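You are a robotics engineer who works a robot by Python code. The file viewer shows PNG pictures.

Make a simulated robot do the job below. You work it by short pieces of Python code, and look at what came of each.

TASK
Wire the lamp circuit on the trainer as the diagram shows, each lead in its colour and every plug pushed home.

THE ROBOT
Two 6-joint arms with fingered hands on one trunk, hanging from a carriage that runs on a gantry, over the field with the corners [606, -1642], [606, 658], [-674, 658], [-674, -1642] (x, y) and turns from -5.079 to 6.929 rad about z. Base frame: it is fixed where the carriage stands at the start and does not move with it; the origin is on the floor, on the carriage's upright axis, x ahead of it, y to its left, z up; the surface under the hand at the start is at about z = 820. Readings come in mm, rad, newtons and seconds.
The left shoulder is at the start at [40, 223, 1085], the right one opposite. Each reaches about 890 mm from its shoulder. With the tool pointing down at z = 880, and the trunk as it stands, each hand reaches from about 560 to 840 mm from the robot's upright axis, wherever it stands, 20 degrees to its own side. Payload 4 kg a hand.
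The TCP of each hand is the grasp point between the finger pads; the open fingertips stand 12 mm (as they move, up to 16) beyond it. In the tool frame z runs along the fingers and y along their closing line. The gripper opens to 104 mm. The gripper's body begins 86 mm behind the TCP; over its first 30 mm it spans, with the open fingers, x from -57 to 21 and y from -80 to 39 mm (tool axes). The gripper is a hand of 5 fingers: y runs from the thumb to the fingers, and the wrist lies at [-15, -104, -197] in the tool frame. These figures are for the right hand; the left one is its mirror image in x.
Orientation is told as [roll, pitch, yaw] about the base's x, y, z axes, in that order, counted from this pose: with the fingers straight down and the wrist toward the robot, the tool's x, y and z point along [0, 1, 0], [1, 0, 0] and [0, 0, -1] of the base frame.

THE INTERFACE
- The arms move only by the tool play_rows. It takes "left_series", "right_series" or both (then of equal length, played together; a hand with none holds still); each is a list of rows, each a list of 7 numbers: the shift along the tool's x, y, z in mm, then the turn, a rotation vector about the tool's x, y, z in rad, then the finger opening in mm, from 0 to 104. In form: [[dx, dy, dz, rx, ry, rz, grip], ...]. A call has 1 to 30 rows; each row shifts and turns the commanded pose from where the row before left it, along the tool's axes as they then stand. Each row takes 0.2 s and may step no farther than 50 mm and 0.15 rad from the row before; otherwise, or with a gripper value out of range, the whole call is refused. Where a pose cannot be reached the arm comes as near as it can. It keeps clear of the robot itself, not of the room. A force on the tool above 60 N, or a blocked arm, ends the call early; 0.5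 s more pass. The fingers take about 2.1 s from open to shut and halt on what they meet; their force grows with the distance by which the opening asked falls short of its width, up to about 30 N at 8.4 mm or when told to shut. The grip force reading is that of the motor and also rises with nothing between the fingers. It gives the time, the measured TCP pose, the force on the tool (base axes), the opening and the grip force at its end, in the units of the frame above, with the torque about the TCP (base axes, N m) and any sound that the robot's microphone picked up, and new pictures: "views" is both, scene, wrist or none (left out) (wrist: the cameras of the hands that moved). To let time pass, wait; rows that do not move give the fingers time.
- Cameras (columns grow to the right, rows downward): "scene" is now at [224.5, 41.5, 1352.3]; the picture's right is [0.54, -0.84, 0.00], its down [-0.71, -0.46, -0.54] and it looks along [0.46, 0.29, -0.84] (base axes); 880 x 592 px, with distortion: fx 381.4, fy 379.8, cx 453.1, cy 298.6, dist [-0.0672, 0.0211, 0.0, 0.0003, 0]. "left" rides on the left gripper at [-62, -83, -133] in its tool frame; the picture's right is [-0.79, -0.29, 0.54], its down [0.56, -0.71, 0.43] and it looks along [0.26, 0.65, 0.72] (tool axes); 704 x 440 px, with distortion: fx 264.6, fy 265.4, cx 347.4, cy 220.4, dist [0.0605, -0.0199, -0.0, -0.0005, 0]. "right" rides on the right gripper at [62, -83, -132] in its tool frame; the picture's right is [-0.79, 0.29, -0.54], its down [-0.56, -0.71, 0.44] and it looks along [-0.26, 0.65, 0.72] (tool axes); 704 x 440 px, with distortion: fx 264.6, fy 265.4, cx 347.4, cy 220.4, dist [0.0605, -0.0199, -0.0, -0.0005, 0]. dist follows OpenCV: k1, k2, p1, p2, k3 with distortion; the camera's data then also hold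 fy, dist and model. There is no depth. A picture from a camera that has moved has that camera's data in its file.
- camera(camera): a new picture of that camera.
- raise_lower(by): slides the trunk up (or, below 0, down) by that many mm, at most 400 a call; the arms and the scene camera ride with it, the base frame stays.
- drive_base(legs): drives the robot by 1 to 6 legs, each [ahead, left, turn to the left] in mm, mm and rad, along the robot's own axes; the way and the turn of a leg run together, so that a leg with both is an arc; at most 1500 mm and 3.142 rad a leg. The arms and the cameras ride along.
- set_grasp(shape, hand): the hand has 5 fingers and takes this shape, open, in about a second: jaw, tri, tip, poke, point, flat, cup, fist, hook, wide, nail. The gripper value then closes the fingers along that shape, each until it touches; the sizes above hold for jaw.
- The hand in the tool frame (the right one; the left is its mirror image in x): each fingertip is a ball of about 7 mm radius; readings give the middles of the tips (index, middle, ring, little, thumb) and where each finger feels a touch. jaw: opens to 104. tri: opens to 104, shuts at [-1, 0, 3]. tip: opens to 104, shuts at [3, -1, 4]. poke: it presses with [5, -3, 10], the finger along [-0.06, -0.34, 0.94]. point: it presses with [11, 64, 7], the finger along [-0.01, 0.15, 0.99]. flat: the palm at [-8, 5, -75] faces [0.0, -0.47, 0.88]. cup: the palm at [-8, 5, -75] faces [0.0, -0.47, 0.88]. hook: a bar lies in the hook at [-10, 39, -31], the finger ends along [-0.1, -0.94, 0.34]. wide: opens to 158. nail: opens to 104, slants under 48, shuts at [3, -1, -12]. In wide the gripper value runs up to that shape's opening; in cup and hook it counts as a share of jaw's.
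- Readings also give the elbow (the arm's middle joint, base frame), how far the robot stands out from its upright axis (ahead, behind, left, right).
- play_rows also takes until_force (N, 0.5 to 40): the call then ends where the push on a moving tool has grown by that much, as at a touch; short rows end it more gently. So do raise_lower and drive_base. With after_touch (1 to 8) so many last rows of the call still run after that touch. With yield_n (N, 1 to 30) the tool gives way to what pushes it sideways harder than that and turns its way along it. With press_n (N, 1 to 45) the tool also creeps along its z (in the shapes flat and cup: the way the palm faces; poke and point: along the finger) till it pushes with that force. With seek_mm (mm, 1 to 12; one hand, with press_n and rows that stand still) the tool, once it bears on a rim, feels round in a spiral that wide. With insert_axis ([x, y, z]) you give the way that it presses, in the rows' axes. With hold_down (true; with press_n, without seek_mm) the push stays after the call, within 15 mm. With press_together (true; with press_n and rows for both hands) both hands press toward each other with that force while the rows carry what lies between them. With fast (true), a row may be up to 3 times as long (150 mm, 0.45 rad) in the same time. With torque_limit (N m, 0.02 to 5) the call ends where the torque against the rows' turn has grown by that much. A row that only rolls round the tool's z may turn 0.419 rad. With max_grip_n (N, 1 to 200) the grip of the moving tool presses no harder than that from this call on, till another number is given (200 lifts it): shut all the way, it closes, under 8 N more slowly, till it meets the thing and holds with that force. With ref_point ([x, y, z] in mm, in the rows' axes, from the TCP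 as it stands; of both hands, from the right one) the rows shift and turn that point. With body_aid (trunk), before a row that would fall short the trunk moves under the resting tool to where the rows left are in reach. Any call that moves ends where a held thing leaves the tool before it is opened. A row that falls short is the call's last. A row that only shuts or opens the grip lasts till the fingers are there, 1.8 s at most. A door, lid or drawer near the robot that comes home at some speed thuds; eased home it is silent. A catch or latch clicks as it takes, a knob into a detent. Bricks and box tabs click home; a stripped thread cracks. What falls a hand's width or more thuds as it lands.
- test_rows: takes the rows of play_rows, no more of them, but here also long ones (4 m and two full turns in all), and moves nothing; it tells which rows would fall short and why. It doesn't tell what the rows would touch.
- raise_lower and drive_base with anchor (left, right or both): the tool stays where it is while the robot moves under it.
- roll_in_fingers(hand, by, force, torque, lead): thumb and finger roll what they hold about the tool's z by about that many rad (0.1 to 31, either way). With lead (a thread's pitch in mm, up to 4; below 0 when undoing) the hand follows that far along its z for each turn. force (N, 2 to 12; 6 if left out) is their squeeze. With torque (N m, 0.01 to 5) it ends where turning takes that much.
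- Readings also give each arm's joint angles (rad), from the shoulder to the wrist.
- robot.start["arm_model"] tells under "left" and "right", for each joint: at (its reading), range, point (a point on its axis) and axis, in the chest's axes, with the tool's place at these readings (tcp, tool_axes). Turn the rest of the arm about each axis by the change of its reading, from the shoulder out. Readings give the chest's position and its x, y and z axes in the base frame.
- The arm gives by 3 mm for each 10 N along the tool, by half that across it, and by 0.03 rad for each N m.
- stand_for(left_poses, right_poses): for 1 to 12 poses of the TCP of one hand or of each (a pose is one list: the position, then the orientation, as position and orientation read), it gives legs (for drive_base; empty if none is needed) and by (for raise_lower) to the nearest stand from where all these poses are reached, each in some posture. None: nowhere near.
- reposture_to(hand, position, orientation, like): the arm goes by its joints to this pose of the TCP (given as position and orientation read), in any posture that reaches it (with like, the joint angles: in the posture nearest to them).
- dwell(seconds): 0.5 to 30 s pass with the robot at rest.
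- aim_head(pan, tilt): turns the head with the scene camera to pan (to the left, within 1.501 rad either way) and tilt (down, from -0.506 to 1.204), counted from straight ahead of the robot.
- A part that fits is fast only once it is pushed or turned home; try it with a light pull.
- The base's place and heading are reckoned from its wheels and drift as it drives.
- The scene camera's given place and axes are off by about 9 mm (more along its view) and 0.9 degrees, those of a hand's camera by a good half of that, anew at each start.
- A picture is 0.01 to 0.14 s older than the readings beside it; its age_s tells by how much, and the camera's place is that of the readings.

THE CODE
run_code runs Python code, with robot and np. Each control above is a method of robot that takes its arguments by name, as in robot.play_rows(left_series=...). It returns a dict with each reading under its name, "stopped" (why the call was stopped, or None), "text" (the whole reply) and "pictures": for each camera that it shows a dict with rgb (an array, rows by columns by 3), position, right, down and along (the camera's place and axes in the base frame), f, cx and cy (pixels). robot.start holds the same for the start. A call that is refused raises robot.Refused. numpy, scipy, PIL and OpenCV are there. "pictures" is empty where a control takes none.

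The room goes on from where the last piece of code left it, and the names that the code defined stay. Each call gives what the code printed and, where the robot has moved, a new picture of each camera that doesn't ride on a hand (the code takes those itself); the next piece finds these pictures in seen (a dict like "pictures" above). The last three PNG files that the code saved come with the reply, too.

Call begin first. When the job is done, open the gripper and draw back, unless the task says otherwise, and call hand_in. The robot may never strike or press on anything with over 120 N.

Request:
begin()

```text
The code runs in /workdir/runs/start0.
time: 0.0
left_position: [422.4, 389.9, 1075.6]
left_orientation: [-0.001, 0.0, 0.002]
left_contact_force: [0.0, -0.4, 0.5]
left_ft_torque: [-0.02, -0.01, -0.01]
left_grip_width: 103.5
left_finger_force: 0.1
left_shape: jaw
left_fingertips: [[-11.5, 57.9, 3.4], [10.3, 58.7, 3.9], [30.5, 59.4, 0.3], [55.0, 55.7, -17.9], [0.5, -58.6, 1.6]]
left_joint angles: [0.304, 2.105, 0.0, 2.304, 1.73, -0.963, 0.78]
left_elbow: [19.2, 521.6, 1261.3]
right_position: [610.9, -27.0, 1285.4]
right_orientation: [0.0, 0.0, 0.0]
right_contact_force: [0.2, -0.2, -0.6]
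right_ft_torque: [-0.01, 0.0, 0.02]
right_grip_width: 103.2
right_finger_force: 0.1
right_shape: jaw
right_fingertips: [[10.6, 57.9, 3.1], [-10.6, 58.5, 5.1], [-31.9, 58.5, 1.1], [-55.1, 55.2, -17.9], [0.5, -59.3, 2.1]]
right_joint angles: [1.95, -0.405, 0.0, 0.642, -0.112, -1.965, 0.349]
right_elbow: [323.3, -89.2, 1228.1]
trunk travel left (down, up): [-418.0, 382.0]
robot x, y, heading: [-2.0, 2.4, 0.001]
stands out: [687.0, 94.0, 601.0, 296.0]
chest position: [-0.4, 0.0, 1084.1]
chest axes: [[1.0, 0.0, 0.0], [0.0, 1.0, 0.0], [0.0, 0.0, 1.0]]
head pan, tilt: [0.572, 0.998]
at 0 s; pictures: scene
```

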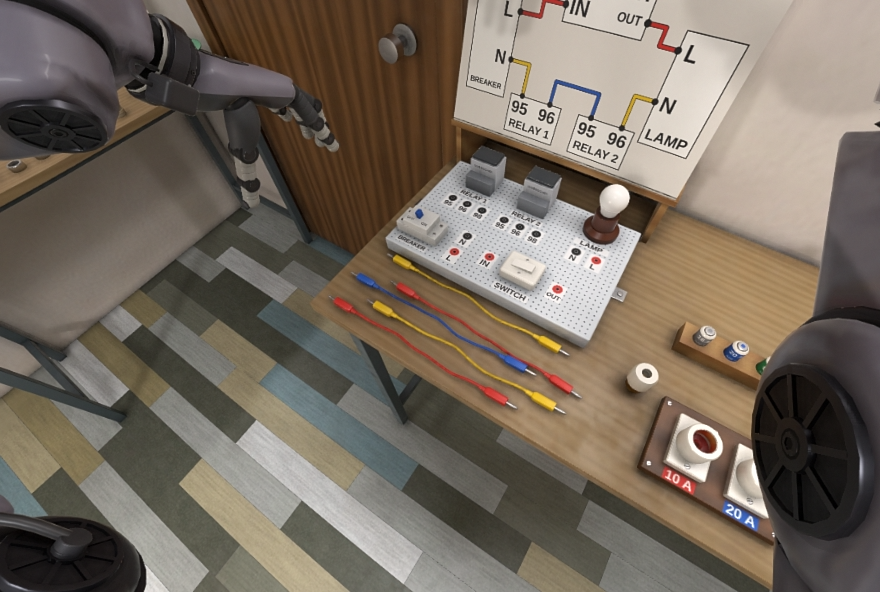

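```python
from PIL import Image
import cv2, json
s=robot.start
print(s.keys())
for k,v in s['pictures'].items():
    print(k,{a:(b if a!='rgb' else b.shape) for a,b in v.items()})
print(s['arm_model'])
def save(p,name,scale=1,crop=None):
    im=p['rgb'] if isinstance(p,dict) else p
    if crop: im=im[crop[1]:crop[3],crop[0]:crop[2]]
    im=Image.fromarray(np.asarray(im).astype(np.uint8))
    if scale!=1: im=im.resize((int(im.width*scale),int(im.height*scale)),Image.LANCZOS)
    im.save(name)
P0=s['pictures']['scene']
save(P0,'s0.png',3,(300,120,680,440))
r=robot.aim_head(pan=0.3,tilt=0.45)
P1=r['pictures']['scene']
save(P1,'s1.png',1.5)
print({a:(b if a!='rgb' else b.shape) for a,b in P1.items()})
```

```text
dict_keys(['stopped', 'text', 'time', 'left_position', 'left_orientation', 'left_contact_force', 'left_ft_torque', 'left_grip_width', 'left_finger_force', 'left_shape', 'left_fingertips', 'left_joint angles', 'left_elbow', 'right_position', 'right_orientation', 'right_contact_force', 'right_ft_torque', 'right_grip_width', 'right_finger_force', 'right_shape', 'right_fingertips', 'right_joint angles', 'right_elbow', 'trunk travel left (down, up)', 'robot x, y, heading', 'stands out', 'chest position', 'chest axes', 'head pan, tilt', 'pictures', 'arm_model'])
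scene {'position': array([ 224.5,   41.5, 1352.3]), 'right': array([ 0.5414, -0.8407,  0.    ]), 'down': array([-0.7067, -0.4551, -0.5417]), 'along': array([ 0.4554,  0.2933, -0.8406]), 'f': 381.4, 'cx': 453.1, 'cy': 298.6, 'fy': 379.8, 'dist': array([-0.0672,  0.0211,  0.    ,  0.0003,  0.    ]), 'model': 'radial', 'age_s': 0.042, 'rgb': (592, 880, 3)}
right {'position': array([ 527.8,   35.7, 1418.1]), 'right': array([ 0.2896, -0.788 ,  0.5434]), 'down': array([-0.7056, -0.5593, -0.4351]), 'along': array([ 0.6468, -0.2575, -0.718 ]), 'f': 264.6, 'cx': 347.4, 'cy': 220.4, 'fy': 265.4, 'dist': array([ 0.0605, -0.0199, -0.    , -0.0005,  0.    ]), 'model': 'radial', 'age_s': 0.044, 'rgb': (440, 704, 3)}
left {'position': array([ 339.4,  327.9, 1208.5]), 'right': array([-0.2869, -0.7895, -0.5425]), 'down': array([-0.7057,  0.5571, -0.4376]), 'along': array([ 0.6478,  0.2574, -0.717 ]), 'f': 264.6, 'cx': 347.4, 'cy': 220.4, 'fy': 265.4, 'dist': array([ 0.0605, -0.0199, -0.    , -0.0005,  0.    ]), 'model': 'radial', 'age_s': 0.048, 'rgb': (440, 704, 3)}
{'left': {'at': [0.30351, 2.10417, 0.0, 2.30453, 1.72997, -0.96377, 0.78051], 'range': [[-1.15192, 2.96706], [-0.40143, 2.56563], [0.0, 0.0], [0.03491, 2.51327], [-2.86234, 2.86234], [-2.00713, 2.00713], [-3.00197, 3.00197]], 'point': [[40.0, 152.3, 0.0], [40.0, 223.0, 0.0], [24.3, 311.9, 50.1], [16.6, 519.3, 176.1], [112.6, 481.7, 182.9], [317.9, 405.1, 187.7], [351.0, 405.1, 143.8]], 'axis': [[0.0, -1.0, 0.0], [0.9543, 0.0, 0.2989], [0.0, 0.0, 0.0], [0.2574, 0.5085, -0.8217], [-0.8105, 0.5766, 0.103], [-0.5603, -0.712, -0.4232], [-0.6025, -0.0003, 0.7981]], 'slides': [False, False, False, False, False, False, False], 'tcp': [422.6, 390.1, -9.4], 'tool_axes': [[-0.0018, 1.0, -0.001], [1.0, 0.0018, 0.0009], [0.0009, -0.001,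 -1.0]]}, 'right': {'at': [1.94971, -0.40439, 0.0, 0.64211, -0.11257, -1.96437, 0.34837], 'range': [[-1.15192, 2.96706], [-0.40143, 2.56563], [0.0, 0.0], [0.03491, 2.51327], [-2.86234, 2.86234], [-2.00713, 2.00713], [-3.00197, 3.00197]], 'point': [[40.0, -152.4, 0.0], [40.0, -223.0, 0.0], [128.2, -182.4, 35.1], [322.7, -87.6, 145.2], [392.9, -49.3, 210.7], [507.0, -41.9, 397.7], [540.2, -41.9, 353.7]], 'axis': [[0.0, -1.0, 0.0], [0.3699, 0.0, -0.9291], [0.0, 0.0, 0.0], [0.3656, -0.9193, 0.1456], [0.4624, 0.3151, 0.8288], [0.2726, -0.94, 0.2053], [0.6019, 0.0001, -0.7986]], 'slides': [False, False, False, False, False, False, False], 'tcp': [611.5, -26.9, 200.4], 'tool_axes': [[0.0001, 1.0, 0.0001], [1.0, -0.0001, 0.0001], [0.0001, 0.0001, -1.0]]}}
{'position': array([ 258.7,   30.7, 1402.8]), 'right': array([ 0.2973, -0.9548,  0.    ]), 'down': array([-0.4167, -0.1298, -0.8997]), 'along': array([ 0.859 ,  0.2675, -0.4365]), 'f': 381.4, 'cx': 453.1, 'cy': 298.6, 'fy': 379.8, 'dist': array([-0.0672,  0.0211,  0.    ,  0.0003,  0.    ]), 'model': 'radial', 'age_s': 0.049, 'rgb': (592, 880, 3)}
at 1 s; pictures: scene, s0.png, s1.png
```

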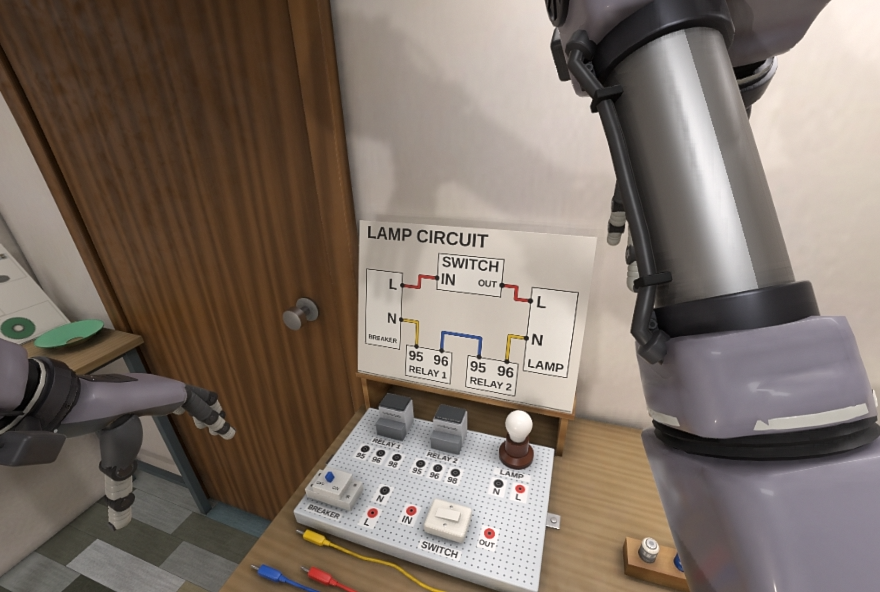

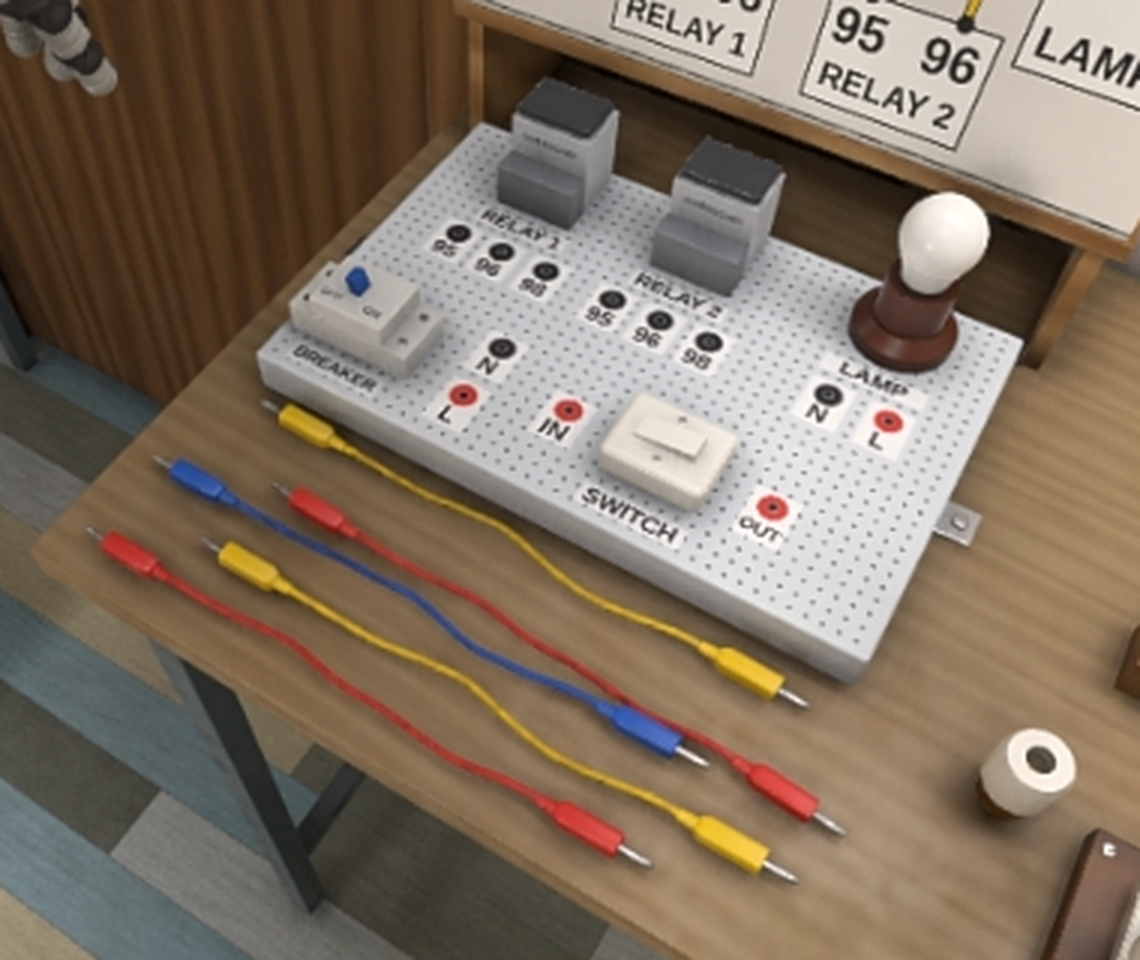

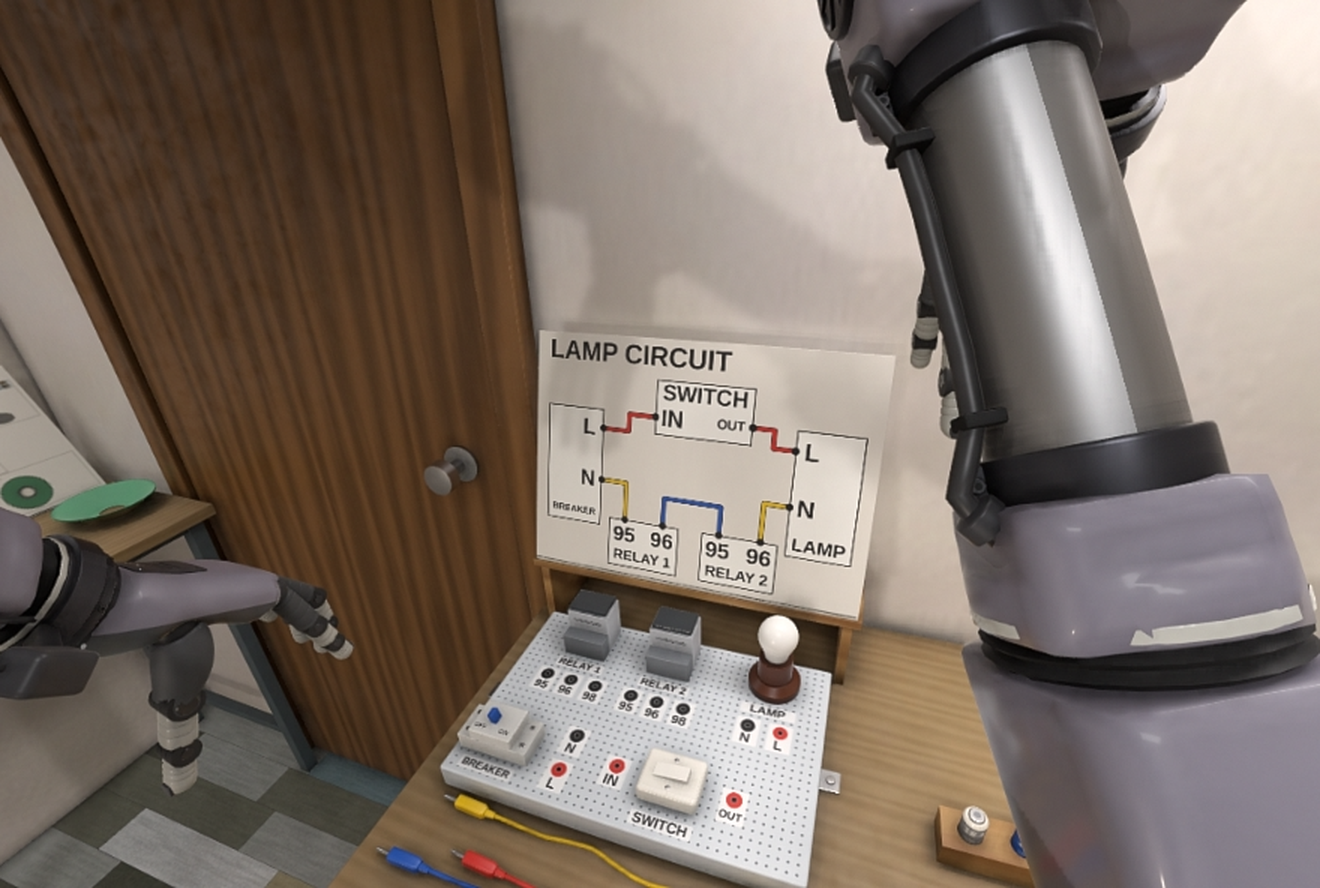

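```python
from scipy.spatial.transform import Rotation as Rot
np.set_printoptions(precision=2,suppress=True,linewidth=150)
def Kd(p): return np.array([[p['f'],0,p['cx']],[0,p['fy'],p['cy']],[0,0,1.]]),np.array(p['dist'],float)
def Rc(p):
    R=np.array([p['right'],p['down'],p['along']],float).T
    u,_,vt=np.linalg.svd(R); return u@vt
def ray(p,uv):
    K,d=Kd(p)
    n=cv2.undistortPointsIter(np.array([[uv]],float),K,d,None,None,(3,50,1e-9))[0,0]
    v=Rc(p)@np.array([n[0],n[1],1.]); return v/np.linalg.norm(v)
def onz(p,uv,z):
    v=ray(p,uv); o=np.array(p['position']); return o+v*(z-o[2])/v[2]
def proj(p,X):
    K,d=Kd(p); X=np.atleast_2d(np.array(X,float))
    Y=(X-p['position'])@Rc(p)
    return cv2.projectPoints(Y,np.zeros(3),np.zeros(3),K,d)[0][:,0]
def tri(obs):
    A=np.zeros((3,3));b=np.zeros(3)
    for p,uv in obs:
        v=ray(p,uv);M=np.eye(3)-np.outer(v,v);A+=M;b+=M@p['position']
    X=np.linalg.solve(A,b)
    return X,[np.round(proj(p,X)[0]-uv,1) for p,uv in obs]
R0=np.array([[0,1,0],[1,0,0],[0,0,-1.]]).T
def Rof(o): return Rot.from_euler('xyz',o).as_matrix()@R0
def oof(R): return Rot.from_matrix(R@R0.T).as_euler('xyz')
def c0(u,v): return (300+u/3,120+v/3)
for n,(u,v) in dict(y1L=(305,425),y1R=(748,673),bL=(195,480),bR=(645,730),r1L=(315,510),r1R=(782,795),y2L=(247,565),y2R=(730,843),r2L=(128,553),r2R=(588,828),corner=(35,550)).items():
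    print(n,onz(P0,c0(u,v),826))
for n,(u,v) in dict(R1_95=(458,233),R1_96=(501,252),R2_95=(611,300),R2_96=(660,321),N=(502,348),L=(463,395),IN=(568,410),OUT=(772,508),LN=(828,395),LL=(888,421),c1=(258,355),c2=(865,660),c3=(1022,342),c4=(480,123)).items():
    print(n,onz(P0,c0(u,v),850))
save(s['pictures']['right'],'r0.png',1.5);save(s['pictures']['left'],'l0.png',1.5)
```

```text
y1L [525.87 342.96 826.  ]
y1R [519.08  56.04 826.  ]
bL [460.25 371.68 826.  ]
bR [462.89  85.78 826.  ]
r1L [480.61 301.87 826.  ]
r1R [468.46  14.11 826.  ]
y2L [431.79 311.27 826.  ]
y2R [433.57  25.   826.  ]
r2L [402.45 370.9  826.  ]
r2R [404.07  84.96 826.  ]
corner [375.95 415.57 826.  ]
R1_95 [688.93 341.6  850.  ]
R1_96 [688.97 309.63 850.  ]
R2_95 [689.73 231.9  850.  ]
R2_96 [690.43 198.97 850.  ]
N [620.63 266.88 850.  ]
L [578.11 266.74 850.  ]
IN [600.93 211.13 850.  ]
OUT [601.8   86.18 850.  ]
LN [691.77  91.53 850.  ]
LL [692.67  55.3  850.  ]
c1 [539.05 383.98 850.  ]
c2 [543.32   9.44 850.  ]
c3 [795.13   8.91 850.  ]
c4 [790.04 388.79 850.  ]
at 1 s; pictures: r0.png, l0.png
```

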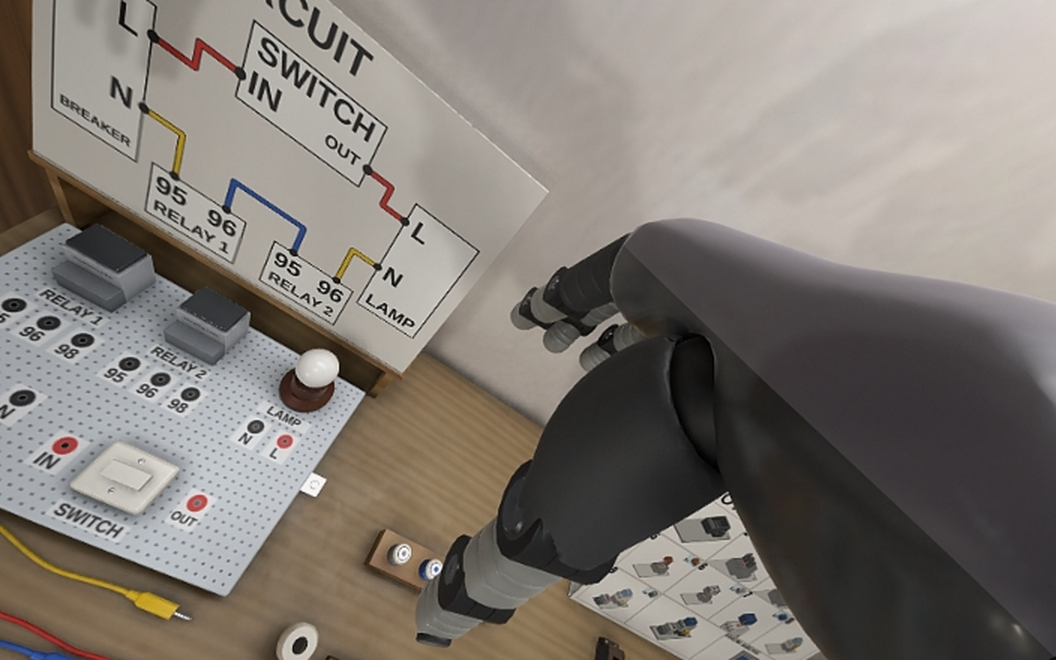

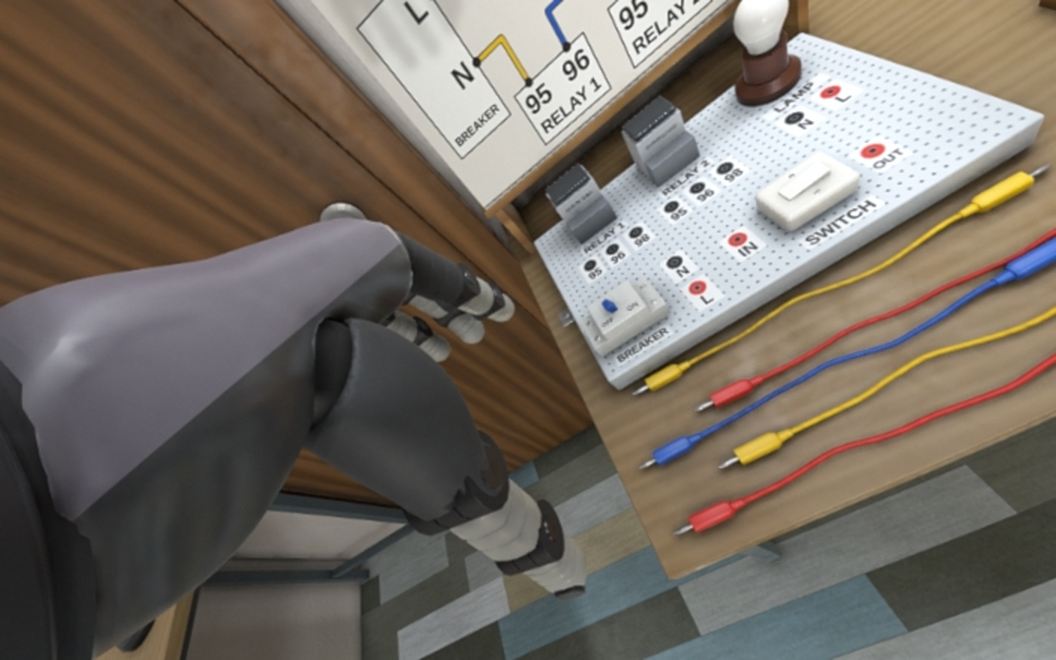

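```python
LAST={}
def upd(r):
    global LAST
    LAST=r; return r
def brief(r,h):
    print(h,'pos',np.array(r[h+'_position']),'ori',np.round(r[h+'_orientation'],3).tolist(),'F',np.array(r[h+'_contact_force']),'T',np.array(r[h+'_ft_torque']),'grip',r[h+'_grip_width'],r[h+'_finger_force'],'stop',r['stopped'])
r=robot.aim_head(pan=0.8,tilt=0.85)
ims=[]
for sh in ['tri','nail','tip']:
    r=robot.set_grasp(shape=sh,hand='left')
    print(sh,r['left_grip_width'],r['left_fingertips'])
    for g in [30,13]:
        r=robot.play_rows(left_series=[[0,0,0,0,0,0,g]]*3,views='both')
        print(sh,g,r['left_grip_width'],r['left_fingertips'])
    ims.append(np.hstack([r['pictures']['scene']['rgb'][:440,:704],r['pictures']['left']['rgb']]))
    save(ims[-1],sh+'.png')
print(r['text'])
```

```text
tri 103.8 [[-11.5, 57.9, 3.4], [10.3, 58.7, 3.9], [25.5, -7.5, -50.2], [41.6, -10.8, -54.4], [0.5, -58.6, 1.6]]
tri 30 29.9 [[-6.8, 21.4, 4.2], [9.8, 21.8, 3.6], [25.8, -7.4, -56.8], [41.8, -10.1, -62.0], [-0.4, -21.4, 3.5]]
tri 13 11.6 [[-6.9, 13.0, 4.1], [9.2, 13.3, 3.5], [25.8, -7.4, -56.8], [41.8, -10.1, -62.0], [0.5, -13.9, 3.3]]
nail 95.6 [[-11.3, 56.7, 3.3], [9.8, -5.5, -43.5], [26.0, -7.1, -54.9], [41.8, -10.1, -62.0], [-0.5, -59.1, 1.8]]
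nail 30 28.5 [[-7.8, 20.9, -11.7], [9.9, -3.8, -47.0], [26.0, -7.1, -54.9], [41.8, -10.1, -62.0], [-0.7, -22.9, -12.7]]
nail 13 13.7 [[-7.0, 11.9, -12.5], [9.9, -3.8, -47.0], [26.0, -7.1, -54.9], [41.8, -10.1, -62.0], [-1.4, -14.9, -12.8]]
tip 98.3 [[-10.6, 56.7, 2.5], [9.9, -3.8, -47.0], [26.0, -7.1, -54.9], [41.8, -10.1, -62.0], [0.4, -57.1, 2.1]]
tip 30 30.0 [[-7.3, 19.7, 4.6], [9.9, -3.8, -47.0], [26.0, -7.1, -54.9], [41.8, -10.1, -62.0], [0.0, -23.0, 3.0]]
tip 13 13.4 [[-7.7, 12.6, 3.8], [9.9, -3.8, -47.0], [26.5, -6.5, -55.7], [42.1, -9.2, -61.0], [1.5, -14.0, 3.7]]
time: 17.1
left_position: [422.4, 389.9, 1075.6]
left_orientation: [-0.001, 0.0, 0.002]
left_contact_force: [1.0, -0.1, -0.1]
left_mean force: [-0.21, -0.04, 0.02]
left_ft_torque: [0.01, 0.03, 0.0]
left_grip_width: 13.4
left_finger_force: 0.0
left_shape: tip
left_fingertips: [[-7.7, 12.6, 3.8], [9.9, -3.8, -47.0], [26.5, -6.5, -55.7], [42.1, -9.2, -61.0], [1.5, -14.0, 3.7]]
left_joint angles: [0.304, 2.105, 0.0, 2.304, 1.73, -0.963, 0.78]
left_elbow: [19.2, 521.6, 1261.3]
right_position: [610.9, -27.0, 1285.4]
right_orientation: [0.0, 0.0, 0.0]
right_contact_force: [-0.2, -0.3, -0.5]
right_mean force: [0.18, -0.01, 0.13]
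right_ft_torque: [-0.02, 0.0, -0.01]
right_grip_width: 103.2
right_finger_force: 0.1
right_shape: jaw
right_fingertips: [[10.6, 57.9, 3.1], [-10.6, 58.5, 5.1], [-31.9, 58.5, 1.1], [-55.1, 55.2, -17.9], [0.5, -59.3, 2.1]]
right_joint angles: [1.95, -0.405, 0.0, 0.642, -0.112, -1.963, 0.349]
right_elbow: [323.3, -89.2, 1228.1]
left joints allow a turn about the tool's z of: [0.873, -0.698]
trunk travel left (down, up): [-418.0, 382.0]
robot x, y, heading: [-2.0, 2.4, 0.001]
stands out: [687.0, 94.0, 601.0, 296.0]
chest position: [-0.4, 0.0, 1084.1]
chest axes: [[1.0, 0.0, 0.0], [0.0, 1.0, 0.0], [0.0, 0.0, 1.0]]
head pan, tilt: [0.799, 0.85]
at 17 s; pictures: scene, tri.png, nail.png, tip.png
```

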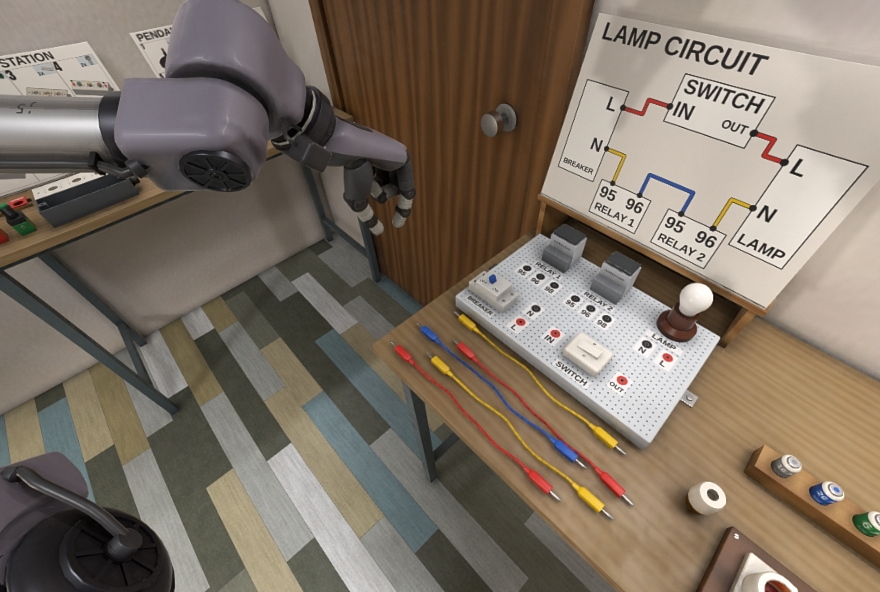

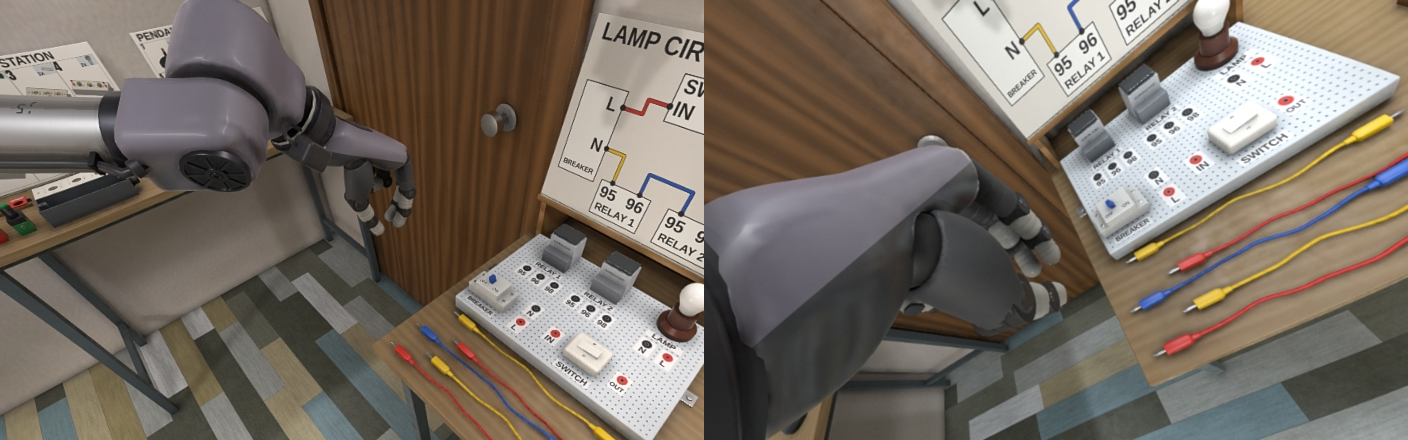

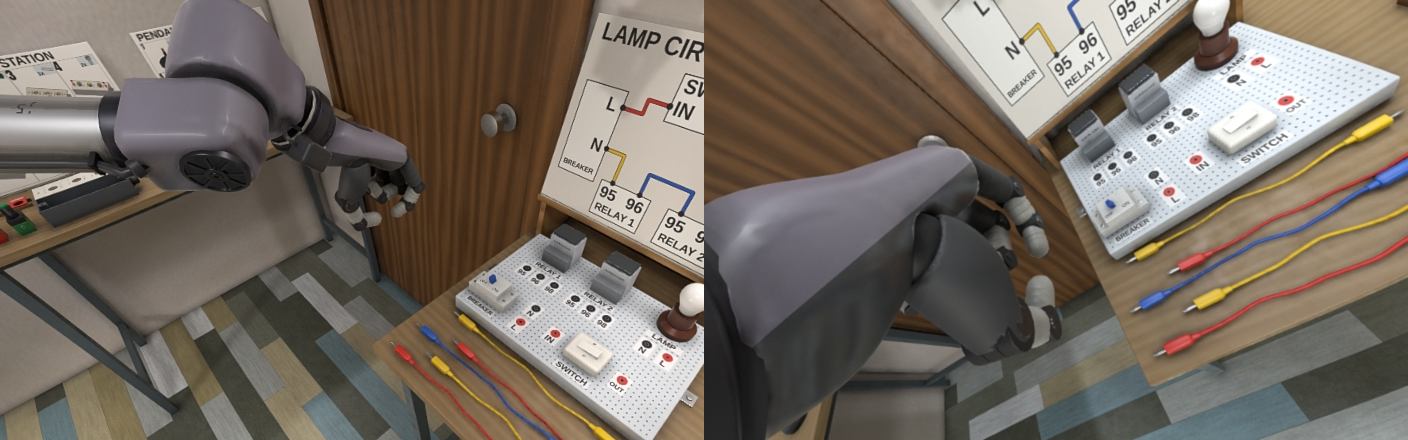

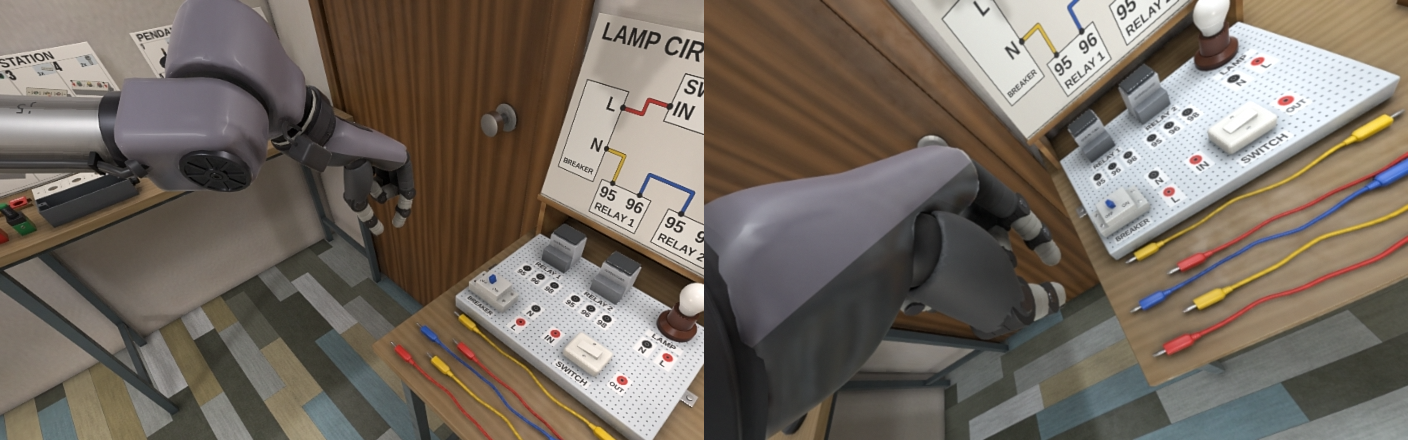

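```python
import time
upd(r)
def pose(h,r=None):
    r=r or LAST
    return np.array(r[h+'_position'],float),Rof(r[h+'_orientation'])
GR={'left':13,'right':104}
def mkrows(p0,Ra,p1,Rb,g,step=40,astep=0.13,n=None):
    rv=Rot.from_matrix(Ra.T@Rb).as_rotvec()
    if n is None: n=max(1,int(np.ceil(max(np.linalg.norm(p1-p0)/step,np.linalg.norm(rv)/astep))))
    rows=[];R=Ra.copy()
    for i in range(n):
        rows.append([float(x) for x in list(R.T@(p1-p0)/n)+list(rv/n)+[g]])
        R=R@Rot.from_rotvec(rv/n).as_matrix()
    return rows
def play(h,rows,**k):
    r=robot.play_rows(**{h+'_series':rows},**k); GR[h]=rows[-1][6]; return upd(r)
def goto(h,p,R=None,g=None,step=40,astep=0.13,test=False,**k):
    p0,Ra=pose(h); R=Ra if R is None else R; g=GR[h] if g is None else g
    rows=mkrows(p0,Ra,np.array(p,float),R,g,step,astep)
    if test: return robot.test_rows(**{h+'_series':rows[:30]})
    while rows:
        r=play(h,rows[:30],**k); rows=rows[30:]
        if r['stopped']: print('STOP',r['stopped']);break
    return r
AM=s['arm_model']
def fk(h,q,full=False):
    m=AM[h];R=np.eye(3);t=np.zeros(3);pts=[]
    for i in range(7):
        a=np.array(m['axis'][i],float);c=np.array(m['point'][i],float)
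        pts.append(R@c+t)
        if np.linalg.norm(a)<.5: continue
        Ri=Rot.from_rotvec(a/np.linalg.norm(a)*(q[i]-m['at'][i])).as_matrix()
        t=t+R@(c-Ri@c);R=R@Ri
    p=R@np.array(m['tcp'])+t;Rt=R@np.array(m['tool_axes']).T
    return (p,Rt,np.array(pts)) if full else (p,Rt)
from scipy.optimize import least_squares
JI=[0,1,3,4,5,6]
def ik(h,p,R,q0,chest=None,hd=0):
    chest=np.array(LAST['chest position']) if chest is None else np.array(chest,float)
    Rz=Rot.from_euler('z',hd).as_matrix()
    pl=Rz.T@(np.array(p)-chest);Rl=Rz.T@R
    rg=np.array(AM[h]['range'])[JI]
    def f(x):
        q=np.zeros(7);q[JI]=x;a,b=fk(h,q)
        return np.r_[(a-pl)/200,Rot.from_matrix(b.T@Rl).as_rotvec()]
    x0=np.clip(np.array(q0)[JI],rg[:,0]+1e-3,rg[:,1]-1e-3)
    o=least_squares(f,x0,bounds=(rg[:,0],rg[:,1]),max_nfev=60)
    q=np.zeros(7);q[JI]=o.x
    return q,np.linalg.norm(o.fun)
for h in ['left','right']:
    p,R,pts=fk(h,LAST[h+'_joint angles'],True);print(h,p+LAST['chest position'],'\n',pts+LAST['chest position'])
Rx=lambda a:Rot.from_euler('x',a,degrees=True).as_matrix()
Ry=lambda a:Rot.from_euler('y',a,degrees=True).as_matrix()
Rz=lambda a:Rot.from_euler('z',a,degrees=True).as_matrix()
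print(goto('left',[520,300,1000],R0,test=True)['text'])
```

```text
left [ 422.36  390.25 1075.2 ] 
 [[  39.6   152.3  1084.1 ]
 [  39.6   223.   1084.1 ]
 [  23.85  311.86 1134.26]
 [  16.04  519.15 1260.42]
 [ 112.06  481.62 1267.27]
 [ 317.41  405.15 1272.18]
 [ 350.57  405.17 1228.32]]
right [ 611.18  -26.3  1284.7 ] 
 [[  39.6  -152.4  1084.1 ]
 [  39.6  -223.   1084.1 ]
 [ 127.77 -182.34 1119.22]
 [ 322.18  -87.41 1229.35]
 [ 392.35  -49.05 1294.85]
 [ 506.44  -41.53 1481.86]
 [ 539.7   -41.47 1437.9 ]]
left hand would fall short: row 4 (row 4: joint 2 at its end (1 is at the shoulder); short by 36.0 mm and 0.0 rad; the last pose is in reach with the trunk moved by 50.0 mm; with body_aid the robot looks for a place from which the rows are in reach)
left fingertips at the last pose, as now bent (base frame): [[533.0, 293.0, 996.0], [516.0, 310.0, 1047.0], [513.0, 326.0, 1056.0], [511.0, 342.0, 1061.0], [506.0, 301.0, 997.0]]
at 17 s; pictures: scene
```

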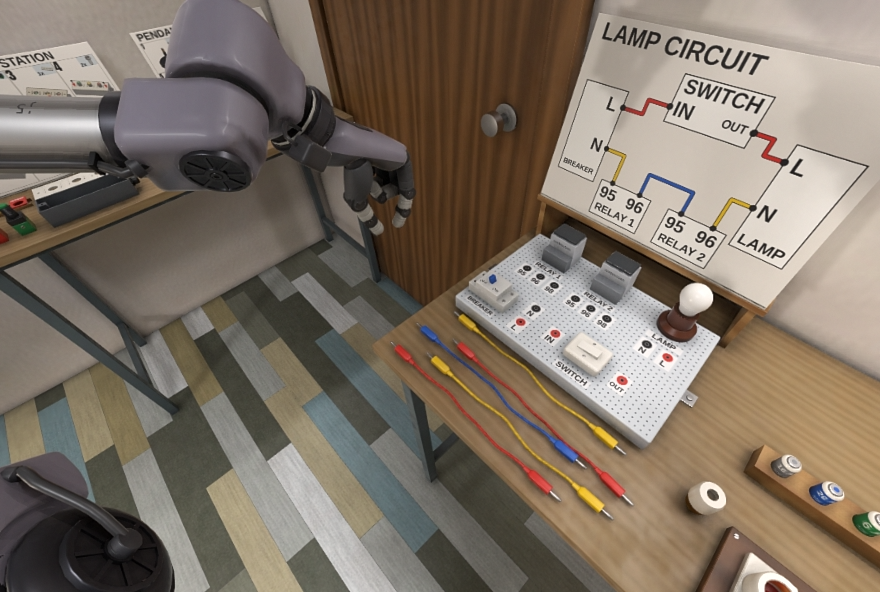

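```python
def rotm(a,th):
    K=np.array([[0,-a[2],a[1]],[a[2],0,-a[0]],[-a[1],a[0],0]]);return np.eye(3)+np.sin(th)*K+(1-np.cos(th))*K@K
PRE={h:dict(a=[np.array(a,float)/max(np.linalg.norm(a),1e-9) for a in AM[h]['axis']],c=np.array(AM[h]['point'],float),at=np.array(AM[h]['at']),tcp=np.array(AM[h]['tcp'],float),T=Rot.from_matrix(np.array(AM[h]['tool_axes']).T).as_matrix(),rg=np.array(AM[h]['range'])) for h in AM}
def fkJ(h,q):
    m=PRE[h];R=np.eye(3);t=np.zeros(3);pts=[];ax=[]
    for i in JI:
        a=m['a'][i];c=m['c'][i]
        pts.append(R@c+t);ax.append(R@a)
        Ri=rotm(a,q[i]-m['at'][i]);t=t+R@(c-Ri@c);R=R@Ri
    p=R@m['tcp']+t;pts=np.array(pts);ax=np.array(ax)
    J=np.vstack([np.cross(ax,p-pts).T/200,ax.T])
    return p,R@m['T'],J,pts
def ikl(h,pl,Rl,q0,it=40):
    q=np.array(q0,float);rg=PRE[h]['rg']
    for _ in range(it):
        p,R,J,pts=fkJ(h,q)
        e=np.r_[(pl-p)/200,cv2.Rodrigues(Rl@R.T)[0].ravel()]
        n=np.linalg.norm(e)
        if n<2e-4:break
        d=np.linalg.solve(J.T@J+(1e-4+0.02*n*n)*np.eye(6),J.T@e)
        d*=min(1,0.5/np.abs(d).max())
        q[JI]+=d;q=np.clip(q,rg[:,0],rg[:,1])
    return q,n
def margin(h,q):
    rg=PRE[h]['rg'][JI];x=np.array(q)[JI];return np.minimum(x-rg[:,0],rg[:,1]-x).min()
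rng=np.random.default_rng(0)
def allik(h,pl,Rl,n=14):
    out=[];rg=PRE[h]['rg']
    for i in range(n):
        q,e=ikl(h,pl,Rl,rng.uniform(rg[:,0],rg[:,1]),30)
        if e<1e-3 and not any(np.abs(q-o).max()<.05 for o in out): out.append(q)
    return out
t=time.time()
for zz in [-250,-400]:
  for pl in [(450,200,zz),(600,200,zz),(600,0,zz),(550,400,zz)]:
    for a in [55,35,0,-35,-55]:
        sol=allik('left',np.array(pl,float),Rx(a)@R0)
        print(pl,a,[(np.round(q[JI],1).tolist(),round(margin('left',q),2)) for q in sol])
print(time.time()-t)
```

```text
(450, 200, -250) 55 []
(450, 200, -250) 35 []
(450, 200, -250) 0 []
(450, 200, -250) -35 [([0.1, 0.4, 2.4, 0.8, -1.6, 0.7], np.float64(0.1)), ([0.1, 0.8, 2.1, -2.0, 1.2, -2.5], np.float64(0.44)), ([-0.8, 2.4, 2.1, -1.2, -0.3, -2.3], np.float64(0.18))]
(450, 200, -250) -55 [([-0.8, 2.4, 2.3, 2.0, 0.7, 0.8], np.float64(0.13)), ([-0.1, 0.7, 2.3, 1.1, -1.0, 0.9], np.float64(0.18)), ([-0.0, 0.8, 1.9, -1.6, 0.9, -2.7], np.float64(0.3)), ([-0.9, 2.4, 1.9, -1.7, -0.6, -1.8], np.float64(0.2))]
(600, 200, -250) 55 []
(600, 200, -250) 35 [([0.5, -0.2, 1.9, 2.4, 1.6, 2.6], np.float64(0.16))]
(600, 200, -250) 0 [([0.6, -0.2, 1.8, -0.2, -1.7, -0.0], np.float64(0.18))]
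(600, 200, -250) -35 [([0.5, 0.2, 1.8, 0.6, -1.6, 0.5], np.float64(0.41)), ([0.5, 0.4, 1.5, -2.2, 1.4, -2.9], np.float64(0.15))]
(600, 200, -250) -55 [([0.5, 0.5, 1.4, -1.9, 1.2, -2.9], np.float64(0.08)), ([0.4, 0.3, 1.8, 1.0, -1.3, 0.6], np.float64(0.69))]
(600, 0, -250) 55 []
(600, 0, -250) 35 []
(600, 0, -250) 0 []
(600, 0, -250) -35 [([0.5, -0.1, 1.6, -2.8, 1.5, -2.8], np.float64(0.08))]
(600, 0, -250) -55 [([0.5, -0.3, 1.8, 0.4, -1.4, 0.5], np.float64(0.07)), ([0.5, -0.0, 1.5, -2.4, 1.2, -2.8], np.float64(0.24))]
(550, 400, -250) 55 [([0.4, 0.3, 2.0, 2.7, 1.6, 2.6], np.float64(0.16)), ([0.4, -0.1, 1.8, -0.8, -1.3, -0.5], np.float64(0.33))]
(550, 400, -250) 35 [([0.5, 0.1, 1.9, -0.4, -1.6, -0.4], np.float64(0.41))]
(550, 400, -250) 0 [([0.5, 0.5, 1.9, 0.5, -1.7, 0.2], np.float64(0.31)), ([-0.7, 2.3, 1.9, 0.6, -0.3, 1.7], np.float64(0.31))]
(550, 400, -250) -35 [([0.3, 0.9, 1.8, 1.3, -1.2, 0.4], np.float64(0.76)), ([-0.9, 2.4, 1.4, -2.5, -0.6, -1.0], np.float64(0.19)), ([-0.8, 2.1, 1.7, 0.7, 0.4, 1.8], np.float64(0.32))]
(550, 400, -250) -55 [([0.4, 0.8, 1.1, -1.3, 1.2, 3.0], np.float64(0.0)), ([-1.0, 2.2, 1.5, 1.0, 0.8, 1.8], np.float64(0.12)), ([-1.1, 2.3, 1.2, -2.2, -1.0, -1.0], np.float64(0.07)), ([0.3, 0.9, 1.6, 1.8, -1.1, 0.3], np.float64(0.88))]
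(450, 200, -400) 55 []
(450, 200, -400) 35 [([-0.1, -0.4, 2.2, 2.4, 1.2, 2.7], np.float64(0.04))]
(450, 200, -400) 0 [([0.0, -0.3, 2.1, -0.3, -1.5, -0.2], np.float64(0.07))]
(450, 200, -400) -35 [([-0.1, 0.2, 2.1, 0.7, -1.3, 0.4], np.float64(0.37)), ([-0.1, 0.6, 1.8, -2.1, 1.0, -2.9], np.float64(0.09))]
(450, 200, -400) -55 [([-0.1, 0.4, 2.0, 1.2, -1.0, 0.4], np.float64(0.49))]
(600, 200, -400) 55 []
(600, 200, -400) 35 [([0.4, -0.2, 1.6, 2.5, 1.3, 2.9], np.float64(0.12)), ([0.4, -0.4, 1.3, -1.0, -1.1, -0.0], np.float64(0.01))]
(600, 200, -400) 0 [([0.4, -0.2, 1.6, -0.2, -1.3, -0.0], np.float64(0.21))]
(600, 200, -400) -35 [([0.4, 0.1, 1.6, 0.6, -1.3, 0.2], np.float64(0.53))]
(600, 200, -400) -55 [([0.4, 0.3, 1.1, -1.7, 1.0, 2.9], np.float64(0.08)), ([0.3, 0.3, 1.5, 1.1, -1.1, 0.2], np.float64(0.67))]
(600, 0, -400) 55 []
(600, 0, -400) 35 []
(600, 0, -400) 0 []
(600, 0, -400) -35 [([0.4, -0.1, 1.4, -2.7, 1.1, -3.0], np.float64(0.0)), ([0.4, -0.4, 1.5, 0.1, -1.2, 0.2], np.float64(0.01))]
(600, 0, -400) -55 [([0.3, -0.2, 1.5, 0.6, -1.1, 0.3], np.float64(0.16))]
(550, 400, -400) 55 [([0.2, -0.0, 1.5, -0.9, -1.0, -0.1], np.float64(0.36)), ([0.2, 0.2, 1.8, 2.6, 1.2, 2.8], np.float64(0.17))]
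(550, 400, -400) 35 [([0.2, 0.1, 1.6, -0.5, -1.2, -0.2], np.float64(0.46))]
(550, 400, -400) 0 [([0.2, 0.4, 1.7, 0.4, -1.3, 0.1], np.float64(0.69))]
(550, 400, -400) -35 [([0.2, 0.7, 1.5, 1.2, -1.1, 0.1], np.float64(0.9)), ([0.3, 0.7, 1.1, -1.7, 1.1, 2.8], np.float64(0.23))]
(550, 400, -400) -55 [([0.4, 0.7, 0.7, -1.4, 1.2, 2.6], np.float64(0.42)), ([0.3, 0.7, 1.2, 1.7, -1.1, -0.1], np.float64(0.86))]
6.77567982673645
at 17 s; pictures: none, as the robot has not moved
```

```python
r=upd(robot.raise_lower(by=120));print(r['chest position'],r['left_position'],r['right_position'])
tp=np.array([540,370,1000.]);Rt=Rx(-30)@R0
sol=allik('left',tp-np.array(r['chest position']),Rt,25)
for q in sol: print(q,margin('left',q),fkJ('left',q)[3][2]+r['chest position'])
print(goto('left',tp,Rt,test=True)['text'])
```

```text
[-0.1, -0.5, 1204.8] [421.9, 390.3, 1195.1] [611.6, -28.6, 1404.9]
[ 0.39  0.88  0.    1.93  1.22 -1.38  0.55] 0.5839823644795061 [ 150.9   487.15 1012.47]
[-0.66  2.42  0.    1.63 -2.67 -0.4  -0.83] 0.14960846970680297 [ 221.04  450.8  1390.32]
[-0.65  2.05  0.    1.74  0.06  0.28  2.36] 0.5039662858290315 [ 160.21  527.55 1313.53]
[ 0.44  0.94  0.    1.51 -1.77  1.31 -2.98] 0.024567174595053753 [ 154.04  499.65 1033.01]
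left hand would fall short: row 6 (row 6: the arm can't take that pose from this posture; short by 39.0 mm and 0.105 rad; another posture of the arm reaches the last pose; with body_aid the robot looks for a place from which the rows are in reach)
left fingertips at the last pose, as now bent (base frame): [[554.0, 361.0, 1001.0], [537.0, 402.0, 1036.0], [534.0, 420.0, 1036.0], [532.0, 436.0, 1032.0], [527.0, 368.0, 998.0]]
at 19 s; pictures: scene
```

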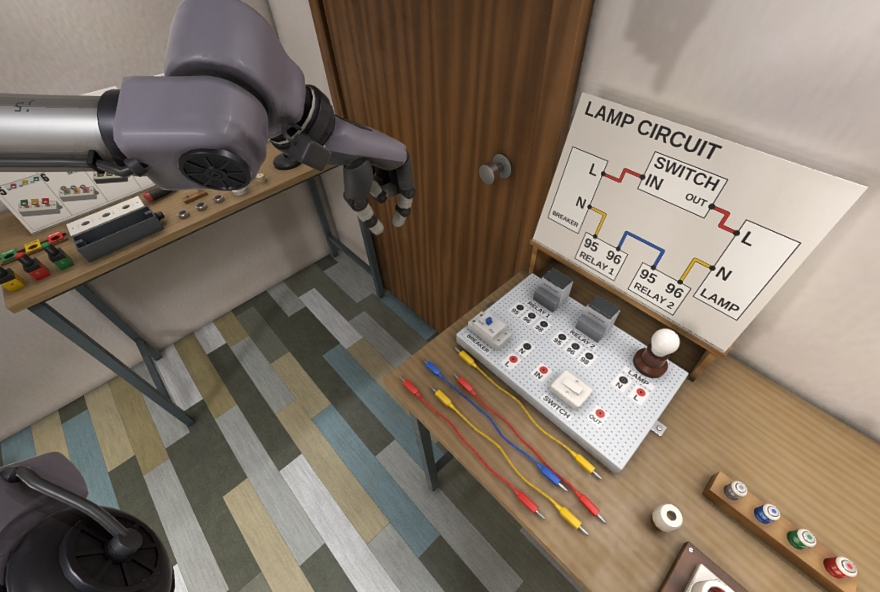

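```python
tp=np.array([540,370,1030.])
r=upd(robot.reposture_to(hand='left',position=tp.tolist(),orientation=oof(Rt).tolist(),like=[0.39,0.88,0,1.93,1.22,-1.38,0.55]))
brief(r,'left');print(r['left_joint angles'])
SH=[]
def shot(cam,keep=True):
    r=robot.camera(camera=cam);p=r['pictures'][cam];p['cam']=cam
    if cam!='scene': p['tcp']=pose(cam)
    p['base']=list(LAST['robot x, y, heading'])
    if keep: SH.append(p)
    return p
p=shot('left');save(p,'a.png',2)
```

```text
left pos [ 540.3  369.9 1030.1] ori [-0.524, -0.005, -0.005] F [-0.4  0.2 -0.5] T [ 0.01 -0.01  0.01] grip 14.1 0.0 stop None
[0.445, 0.897, 0.0, 1.941, 1.251, -1.424, 0.583]
at 22 s; pictures: scene, a.png
```

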